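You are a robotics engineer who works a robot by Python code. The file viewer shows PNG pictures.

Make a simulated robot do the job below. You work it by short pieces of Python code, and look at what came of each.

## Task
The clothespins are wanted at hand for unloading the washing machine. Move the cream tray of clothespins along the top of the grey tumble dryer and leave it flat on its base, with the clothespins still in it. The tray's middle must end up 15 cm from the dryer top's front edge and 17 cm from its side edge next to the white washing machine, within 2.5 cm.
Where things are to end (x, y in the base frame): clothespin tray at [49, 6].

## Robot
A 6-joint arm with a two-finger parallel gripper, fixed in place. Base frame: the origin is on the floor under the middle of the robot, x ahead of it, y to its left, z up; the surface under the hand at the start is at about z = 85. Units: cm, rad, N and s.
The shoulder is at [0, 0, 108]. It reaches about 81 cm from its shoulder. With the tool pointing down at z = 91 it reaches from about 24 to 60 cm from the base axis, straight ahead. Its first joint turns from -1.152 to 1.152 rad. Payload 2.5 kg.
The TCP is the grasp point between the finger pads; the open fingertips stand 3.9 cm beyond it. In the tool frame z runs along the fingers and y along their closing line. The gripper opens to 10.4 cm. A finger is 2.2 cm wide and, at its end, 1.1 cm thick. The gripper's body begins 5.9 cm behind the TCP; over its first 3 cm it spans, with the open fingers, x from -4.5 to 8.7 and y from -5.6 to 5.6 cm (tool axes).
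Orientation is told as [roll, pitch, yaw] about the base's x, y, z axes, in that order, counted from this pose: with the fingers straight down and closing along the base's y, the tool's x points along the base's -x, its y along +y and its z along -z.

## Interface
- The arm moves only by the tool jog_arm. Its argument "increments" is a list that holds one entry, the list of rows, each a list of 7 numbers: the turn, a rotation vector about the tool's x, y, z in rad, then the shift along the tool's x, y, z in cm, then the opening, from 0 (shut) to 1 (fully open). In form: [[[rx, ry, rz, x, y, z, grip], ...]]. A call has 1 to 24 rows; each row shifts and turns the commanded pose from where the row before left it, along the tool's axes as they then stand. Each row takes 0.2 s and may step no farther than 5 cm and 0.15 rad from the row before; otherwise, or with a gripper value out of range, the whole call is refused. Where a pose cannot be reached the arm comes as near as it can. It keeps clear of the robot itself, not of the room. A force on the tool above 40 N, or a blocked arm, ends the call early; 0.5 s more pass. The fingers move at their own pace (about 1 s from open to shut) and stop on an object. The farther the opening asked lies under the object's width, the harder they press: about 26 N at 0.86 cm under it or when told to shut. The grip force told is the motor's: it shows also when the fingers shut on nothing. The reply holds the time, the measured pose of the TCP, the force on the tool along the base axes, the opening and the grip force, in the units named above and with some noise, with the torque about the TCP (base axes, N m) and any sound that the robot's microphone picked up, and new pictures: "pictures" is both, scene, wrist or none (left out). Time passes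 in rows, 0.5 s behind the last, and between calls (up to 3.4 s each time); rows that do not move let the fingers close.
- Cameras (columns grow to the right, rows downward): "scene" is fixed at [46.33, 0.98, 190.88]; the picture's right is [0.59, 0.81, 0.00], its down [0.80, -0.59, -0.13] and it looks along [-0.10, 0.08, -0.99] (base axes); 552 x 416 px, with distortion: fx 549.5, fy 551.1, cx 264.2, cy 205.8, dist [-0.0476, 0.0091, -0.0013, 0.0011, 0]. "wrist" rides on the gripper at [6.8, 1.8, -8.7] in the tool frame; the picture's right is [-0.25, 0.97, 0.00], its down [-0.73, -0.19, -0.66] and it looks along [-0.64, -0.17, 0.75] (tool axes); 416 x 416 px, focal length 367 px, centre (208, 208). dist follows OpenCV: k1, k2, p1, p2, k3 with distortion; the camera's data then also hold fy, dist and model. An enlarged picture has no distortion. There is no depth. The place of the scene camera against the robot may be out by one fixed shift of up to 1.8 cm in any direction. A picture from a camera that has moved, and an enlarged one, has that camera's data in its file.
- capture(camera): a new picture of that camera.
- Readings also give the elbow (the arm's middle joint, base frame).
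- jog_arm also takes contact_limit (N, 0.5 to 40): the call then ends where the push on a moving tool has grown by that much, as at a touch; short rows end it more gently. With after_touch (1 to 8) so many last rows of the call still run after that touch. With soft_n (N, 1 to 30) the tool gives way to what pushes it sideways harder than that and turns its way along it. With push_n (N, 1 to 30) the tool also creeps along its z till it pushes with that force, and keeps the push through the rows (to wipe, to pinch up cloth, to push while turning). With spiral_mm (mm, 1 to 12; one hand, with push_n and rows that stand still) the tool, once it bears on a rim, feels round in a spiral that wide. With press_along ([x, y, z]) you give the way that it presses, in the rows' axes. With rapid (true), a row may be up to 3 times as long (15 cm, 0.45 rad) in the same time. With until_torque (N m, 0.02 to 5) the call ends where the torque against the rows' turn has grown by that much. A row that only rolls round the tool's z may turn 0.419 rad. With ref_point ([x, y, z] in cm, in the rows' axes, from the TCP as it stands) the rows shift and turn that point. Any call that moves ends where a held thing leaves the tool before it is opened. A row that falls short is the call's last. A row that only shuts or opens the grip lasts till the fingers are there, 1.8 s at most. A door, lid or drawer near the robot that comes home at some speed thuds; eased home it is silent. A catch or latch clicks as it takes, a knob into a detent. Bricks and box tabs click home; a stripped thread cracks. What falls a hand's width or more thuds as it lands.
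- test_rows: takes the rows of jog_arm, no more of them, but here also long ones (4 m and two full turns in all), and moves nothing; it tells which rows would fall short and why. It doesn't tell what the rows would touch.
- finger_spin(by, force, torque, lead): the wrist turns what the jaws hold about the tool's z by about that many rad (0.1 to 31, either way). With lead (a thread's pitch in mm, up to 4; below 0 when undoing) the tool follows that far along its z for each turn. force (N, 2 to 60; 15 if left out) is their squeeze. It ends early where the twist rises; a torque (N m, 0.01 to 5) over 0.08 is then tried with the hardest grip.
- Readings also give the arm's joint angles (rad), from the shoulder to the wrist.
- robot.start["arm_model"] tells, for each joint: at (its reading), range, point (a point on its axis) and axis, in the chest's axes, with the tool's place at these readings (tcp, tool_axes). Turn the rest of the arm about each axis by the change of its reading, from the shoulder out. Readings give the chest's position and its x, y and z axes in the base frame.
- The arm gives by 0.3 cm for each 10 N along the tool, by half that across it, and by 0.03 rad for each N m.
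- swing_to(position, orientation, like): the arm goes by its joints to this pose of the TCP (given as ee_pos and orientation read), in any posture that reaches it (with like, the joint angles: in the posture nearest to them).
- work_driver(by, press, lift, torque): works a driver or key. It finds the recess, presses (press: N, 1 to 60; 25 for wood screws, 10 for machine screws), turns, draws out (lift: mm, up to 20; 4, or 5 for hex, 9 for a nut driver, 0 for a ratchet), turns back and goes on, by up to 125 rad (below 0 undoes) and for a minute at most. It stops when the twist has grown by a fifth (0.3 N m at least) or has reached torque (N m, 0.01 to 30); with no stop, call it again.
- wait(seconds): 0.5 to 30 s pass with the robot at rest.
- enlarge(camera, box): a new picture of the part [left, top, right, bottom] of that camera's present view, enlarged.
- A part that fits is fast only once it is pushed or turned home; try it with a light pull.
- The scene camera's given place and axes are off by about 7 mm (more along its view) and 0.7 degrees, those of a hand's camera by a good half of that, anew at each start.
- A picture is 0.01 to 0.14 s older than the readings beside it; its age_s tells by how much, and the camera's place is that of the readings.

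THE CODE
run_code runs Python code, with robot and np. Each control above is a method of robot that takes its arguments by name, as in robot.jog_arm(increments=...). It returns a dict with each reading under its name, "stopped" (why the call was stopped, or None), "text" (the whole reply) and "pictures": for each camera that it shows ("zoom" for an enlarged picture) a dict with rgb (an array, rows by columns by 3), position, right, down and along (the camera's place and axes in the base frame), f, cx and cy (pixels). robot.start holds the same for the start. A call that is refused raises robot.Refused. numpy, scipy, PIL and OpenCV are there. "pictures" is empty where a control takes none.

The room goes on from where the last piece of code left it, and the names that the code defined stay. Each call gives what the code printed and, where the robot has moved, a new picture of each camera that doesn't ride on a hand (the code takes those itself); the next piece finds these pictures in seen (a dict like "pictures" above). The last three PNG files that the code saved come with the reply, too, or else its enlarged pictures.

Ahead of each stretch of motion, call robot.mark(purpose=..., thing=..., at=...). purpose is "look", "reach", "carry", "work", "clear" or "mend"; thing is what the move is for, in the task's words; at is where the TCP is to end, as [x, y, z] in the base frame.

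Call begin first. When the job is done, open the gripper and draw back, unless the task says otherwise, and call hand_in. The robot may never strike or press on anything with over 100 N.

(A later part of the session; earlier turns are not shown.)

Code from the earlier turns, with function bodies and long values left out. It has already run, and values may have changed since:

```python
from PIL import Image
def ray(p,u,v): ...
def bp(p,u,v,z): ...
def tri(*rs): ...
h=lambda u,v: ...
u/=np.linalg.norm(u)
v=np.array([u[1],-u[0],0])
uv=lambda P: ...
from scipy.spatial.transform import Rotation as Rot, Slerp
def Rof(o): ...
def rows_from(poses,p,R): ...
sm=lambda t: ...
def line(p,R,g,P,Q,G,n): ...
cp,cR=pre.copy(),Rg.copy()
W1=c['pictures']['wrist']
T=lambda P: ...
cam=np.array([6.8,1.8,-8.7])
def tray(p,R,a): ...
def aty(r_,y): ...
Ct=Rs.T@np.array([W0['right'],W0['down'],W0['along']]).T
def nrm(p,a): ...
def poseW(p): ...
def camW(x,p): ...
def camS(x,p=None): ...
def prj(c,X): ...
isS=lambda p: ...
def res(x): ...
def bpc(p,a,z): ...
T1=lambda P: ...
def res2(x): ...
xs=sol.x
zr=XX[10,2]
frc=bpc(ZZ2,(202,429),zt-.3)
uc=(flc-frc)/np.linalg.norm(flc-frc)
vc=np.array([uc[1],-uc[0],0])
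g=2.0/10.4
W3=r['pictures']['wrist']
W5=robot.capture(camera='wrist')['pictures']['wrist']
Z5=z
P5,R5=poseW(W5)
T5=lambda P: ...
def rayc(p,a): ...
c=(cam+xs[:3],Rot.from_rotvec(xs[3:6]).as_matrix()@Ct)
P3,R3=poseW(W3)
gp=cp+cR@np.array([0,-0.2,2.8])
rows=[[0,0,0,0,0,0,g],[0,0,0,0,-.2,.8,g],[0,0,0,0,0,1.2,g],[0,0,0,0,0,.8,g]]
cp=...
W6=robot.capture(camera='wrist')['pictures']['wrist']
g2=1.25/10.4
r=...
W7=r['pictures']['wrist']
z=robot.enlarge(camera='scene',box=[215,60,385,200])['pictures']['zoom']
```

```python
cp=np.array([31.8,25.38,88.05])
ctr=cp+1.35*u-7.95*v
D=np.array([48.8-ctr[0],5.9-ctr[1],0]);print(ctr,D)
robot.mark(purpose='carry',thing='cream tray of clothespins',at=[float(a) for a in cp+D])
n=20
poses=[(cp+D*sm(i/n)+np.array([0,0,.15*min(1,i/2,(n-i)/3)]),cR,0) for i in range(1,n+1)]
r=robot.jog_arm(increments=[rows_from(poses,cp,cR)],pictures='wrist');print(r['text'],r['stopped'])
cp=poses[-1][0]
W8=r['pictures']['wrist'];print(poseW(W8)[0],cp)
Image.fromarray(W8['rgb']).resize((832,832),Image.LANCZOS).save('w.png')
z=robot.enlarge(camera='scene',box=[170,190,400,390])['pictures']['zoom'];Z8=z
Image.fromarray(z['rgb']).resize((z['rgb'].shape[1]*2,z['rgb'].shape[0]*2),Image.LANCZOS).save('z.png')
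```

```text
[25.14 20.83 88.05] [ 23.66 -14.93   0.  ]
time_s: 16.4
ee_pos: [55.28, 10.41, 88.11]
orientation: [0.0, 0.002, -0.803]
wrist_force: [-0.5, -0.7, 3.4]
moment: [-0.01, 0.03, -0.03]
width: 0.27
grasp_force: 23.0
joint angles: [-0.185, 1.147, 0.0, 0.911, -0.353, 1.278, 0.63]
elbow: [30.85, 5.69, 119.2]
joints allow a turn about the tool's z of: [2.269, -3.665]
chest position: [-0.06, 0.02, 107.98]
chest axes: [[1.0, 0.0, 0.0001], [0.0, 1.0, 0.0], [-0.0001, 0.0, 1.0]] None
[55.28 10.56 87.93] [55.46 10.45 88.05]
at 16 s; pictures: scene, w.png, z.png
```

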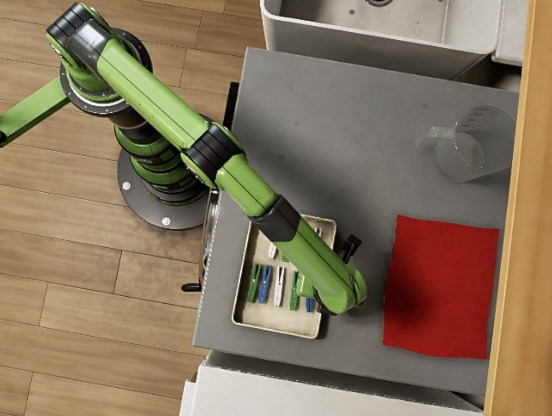

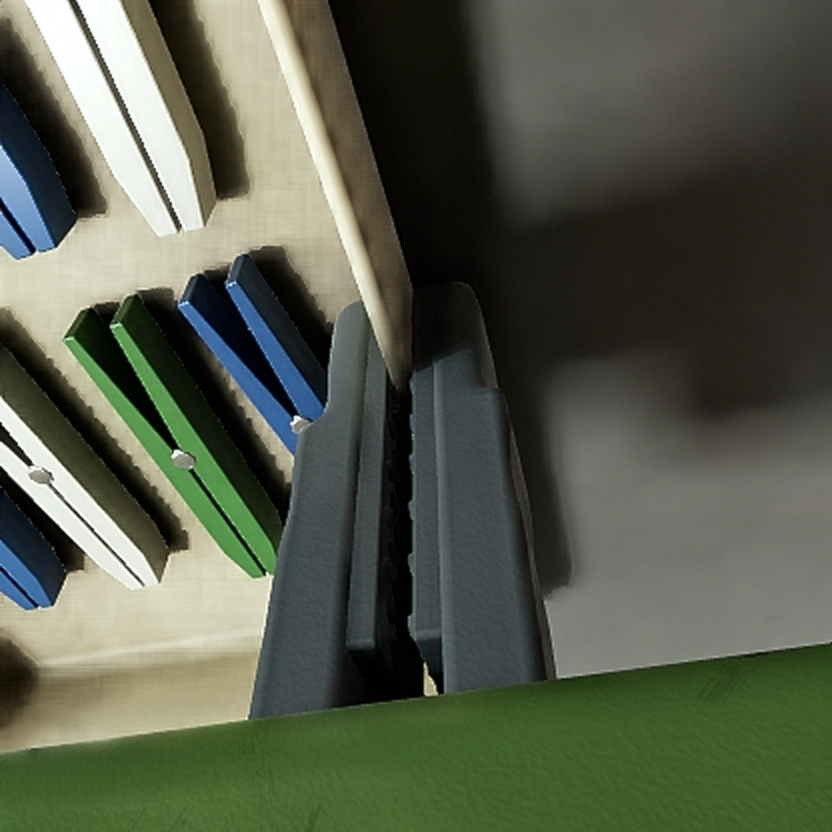

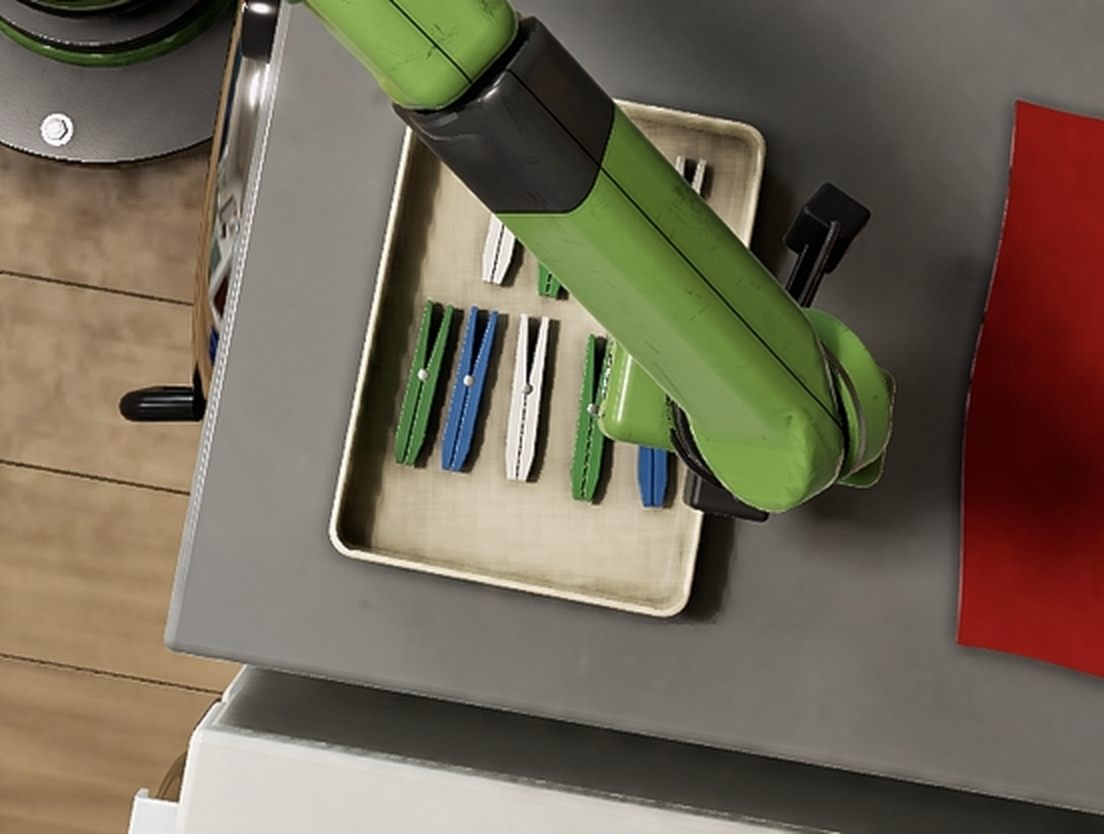

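```python
uvc=lambda P:np.array([(P-frc)@vc,(P-frc)@uc])
E={n:np.array([uvc(bpc(Z8,a,zr)) for a in L]) for n,L in dict(front=[(336,515),(404,150)],back=[(690,570),(757,190)],near=[(380,558),(640,608)],far=[(640,105),(725,120)]).items()}
print(E)
a=(E['front'][:,0].mean()+E['back'][:,0].mean())/2;b=(E['near'][:,1].mean()+E['far'][:,1].mean())/2
print(a,b,frc+a*vc+b*uc)
g3=1.5/10.4
rows=[[0,0,0,0,0,0,g3],[0,0,0,0,0,-.6,g3],[0,0,0,0,0,-1.6,g3],[0,0,0,0,0,-2.6,g3],[0,0,0,.8,0,-3,.25],[0,0,0,2.2,0,-3,.45],[0,0,0,3.5,0,-2.6,.65],[0,0,0,4.2,0,-1.8,.85],[0,0,0,4,0,-1.,1],[0,0,0,2.6,0,-.5,1],[0,0,0,1,0,-.1,1]]
print(robot.test_rows(increments=[rows])['text'])
```

```text
{'front': array([[ 6.83,  7.57],
       [ 7.01, 24.  ]]), 'back': array([[22.61,  7.84],
       [22.97, 24.9 ]]), 'near': array([[ 9.06,  6.06],
       [20.7 ,  5.85]]), 'far': array([[17.17, 27.81],
       [21.06, 27.78]])}
14.855215948385135 16.87653323544538 [48.67  5.65 84.6 ]
every row is in reach
at 16 s; pictures: scene
```

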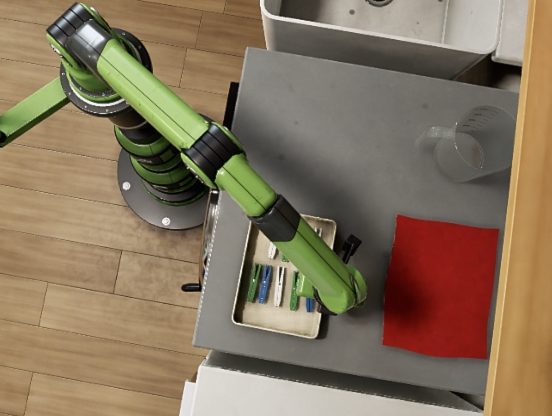

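```python
fin=cp+cR@np.array(rows)[:,3:6].sum(0)
robot.mark(purpose='clear',thing='cream tray of clothespins',at=[float(a) for a in fin])
r=robot.jog_arm(increments=[rows]);print(r['text'],r['stopped'])
z=robot.enlarge(camera='scene',box=[170,190,400,390])['pictures']['zoom'];Z9=z
Image.fromarray(z['rgb']).resize((z['rgb'].shape[1]*2,z['rgb'].shape[0]*2),Image.LANCZOS).save('z.png')
```

```text
time_s: 19.6
ee_pos: [42.49, 23.71, 104.7]
orientation: [0.005, 0.001, -0.802]
wrist_force: [0.2, 0.1, -0.8]
moment: [0.0, 0.04, -0.01]
width: 10.41
grasp_force: 0.1
joint angles: [-0.508, 0.66, 0.0, 1.267, -0.41, 1.435, 0.899]
elbow: [19.83, 11.05, 132.32]
joints allow a turn about the tool's z of: [2.094, -3.84]
chest position: [-0.05, 0.02, 107.98]
chest axes: [[1.0, 0.0, 0.0], [0.0, 1.0, 0.0], [0.0, 0.0, 1.0]] None
at 20 s; pictures: scene, z.png
```

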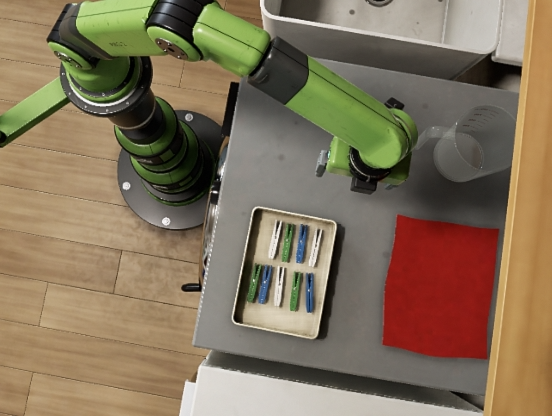

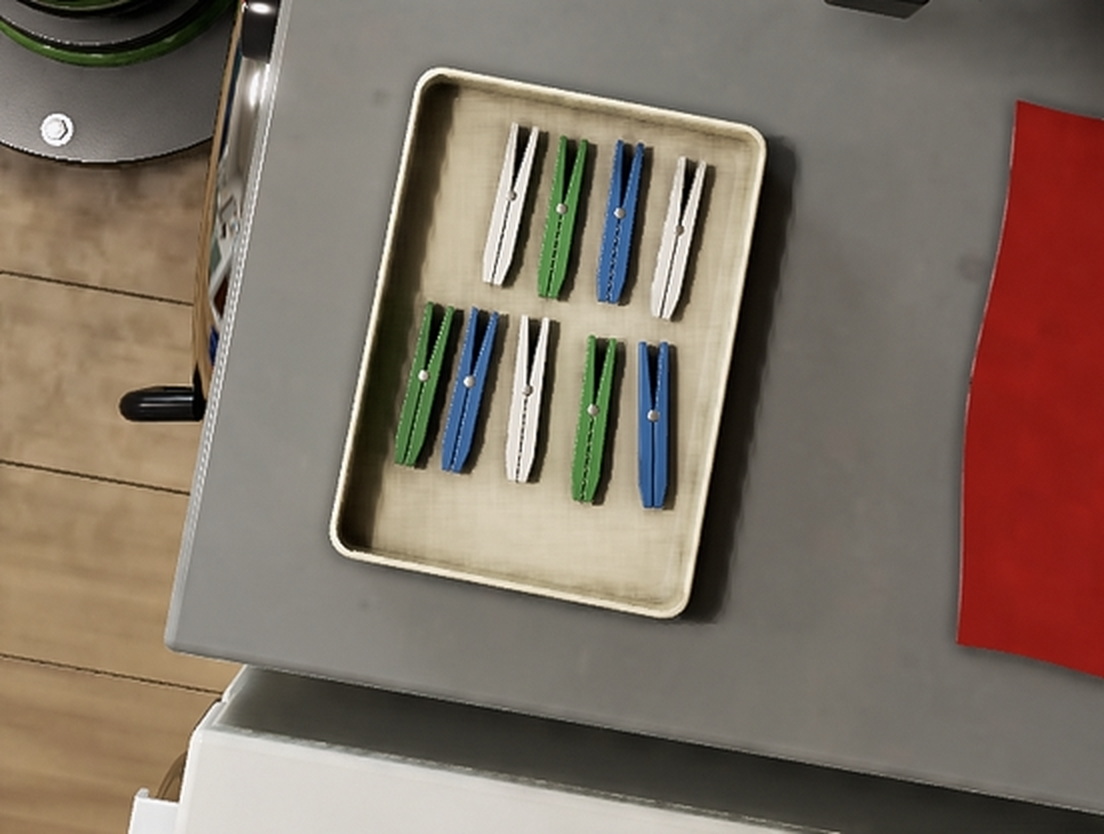

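Request:
hand_in()

```text
Handed in.
```

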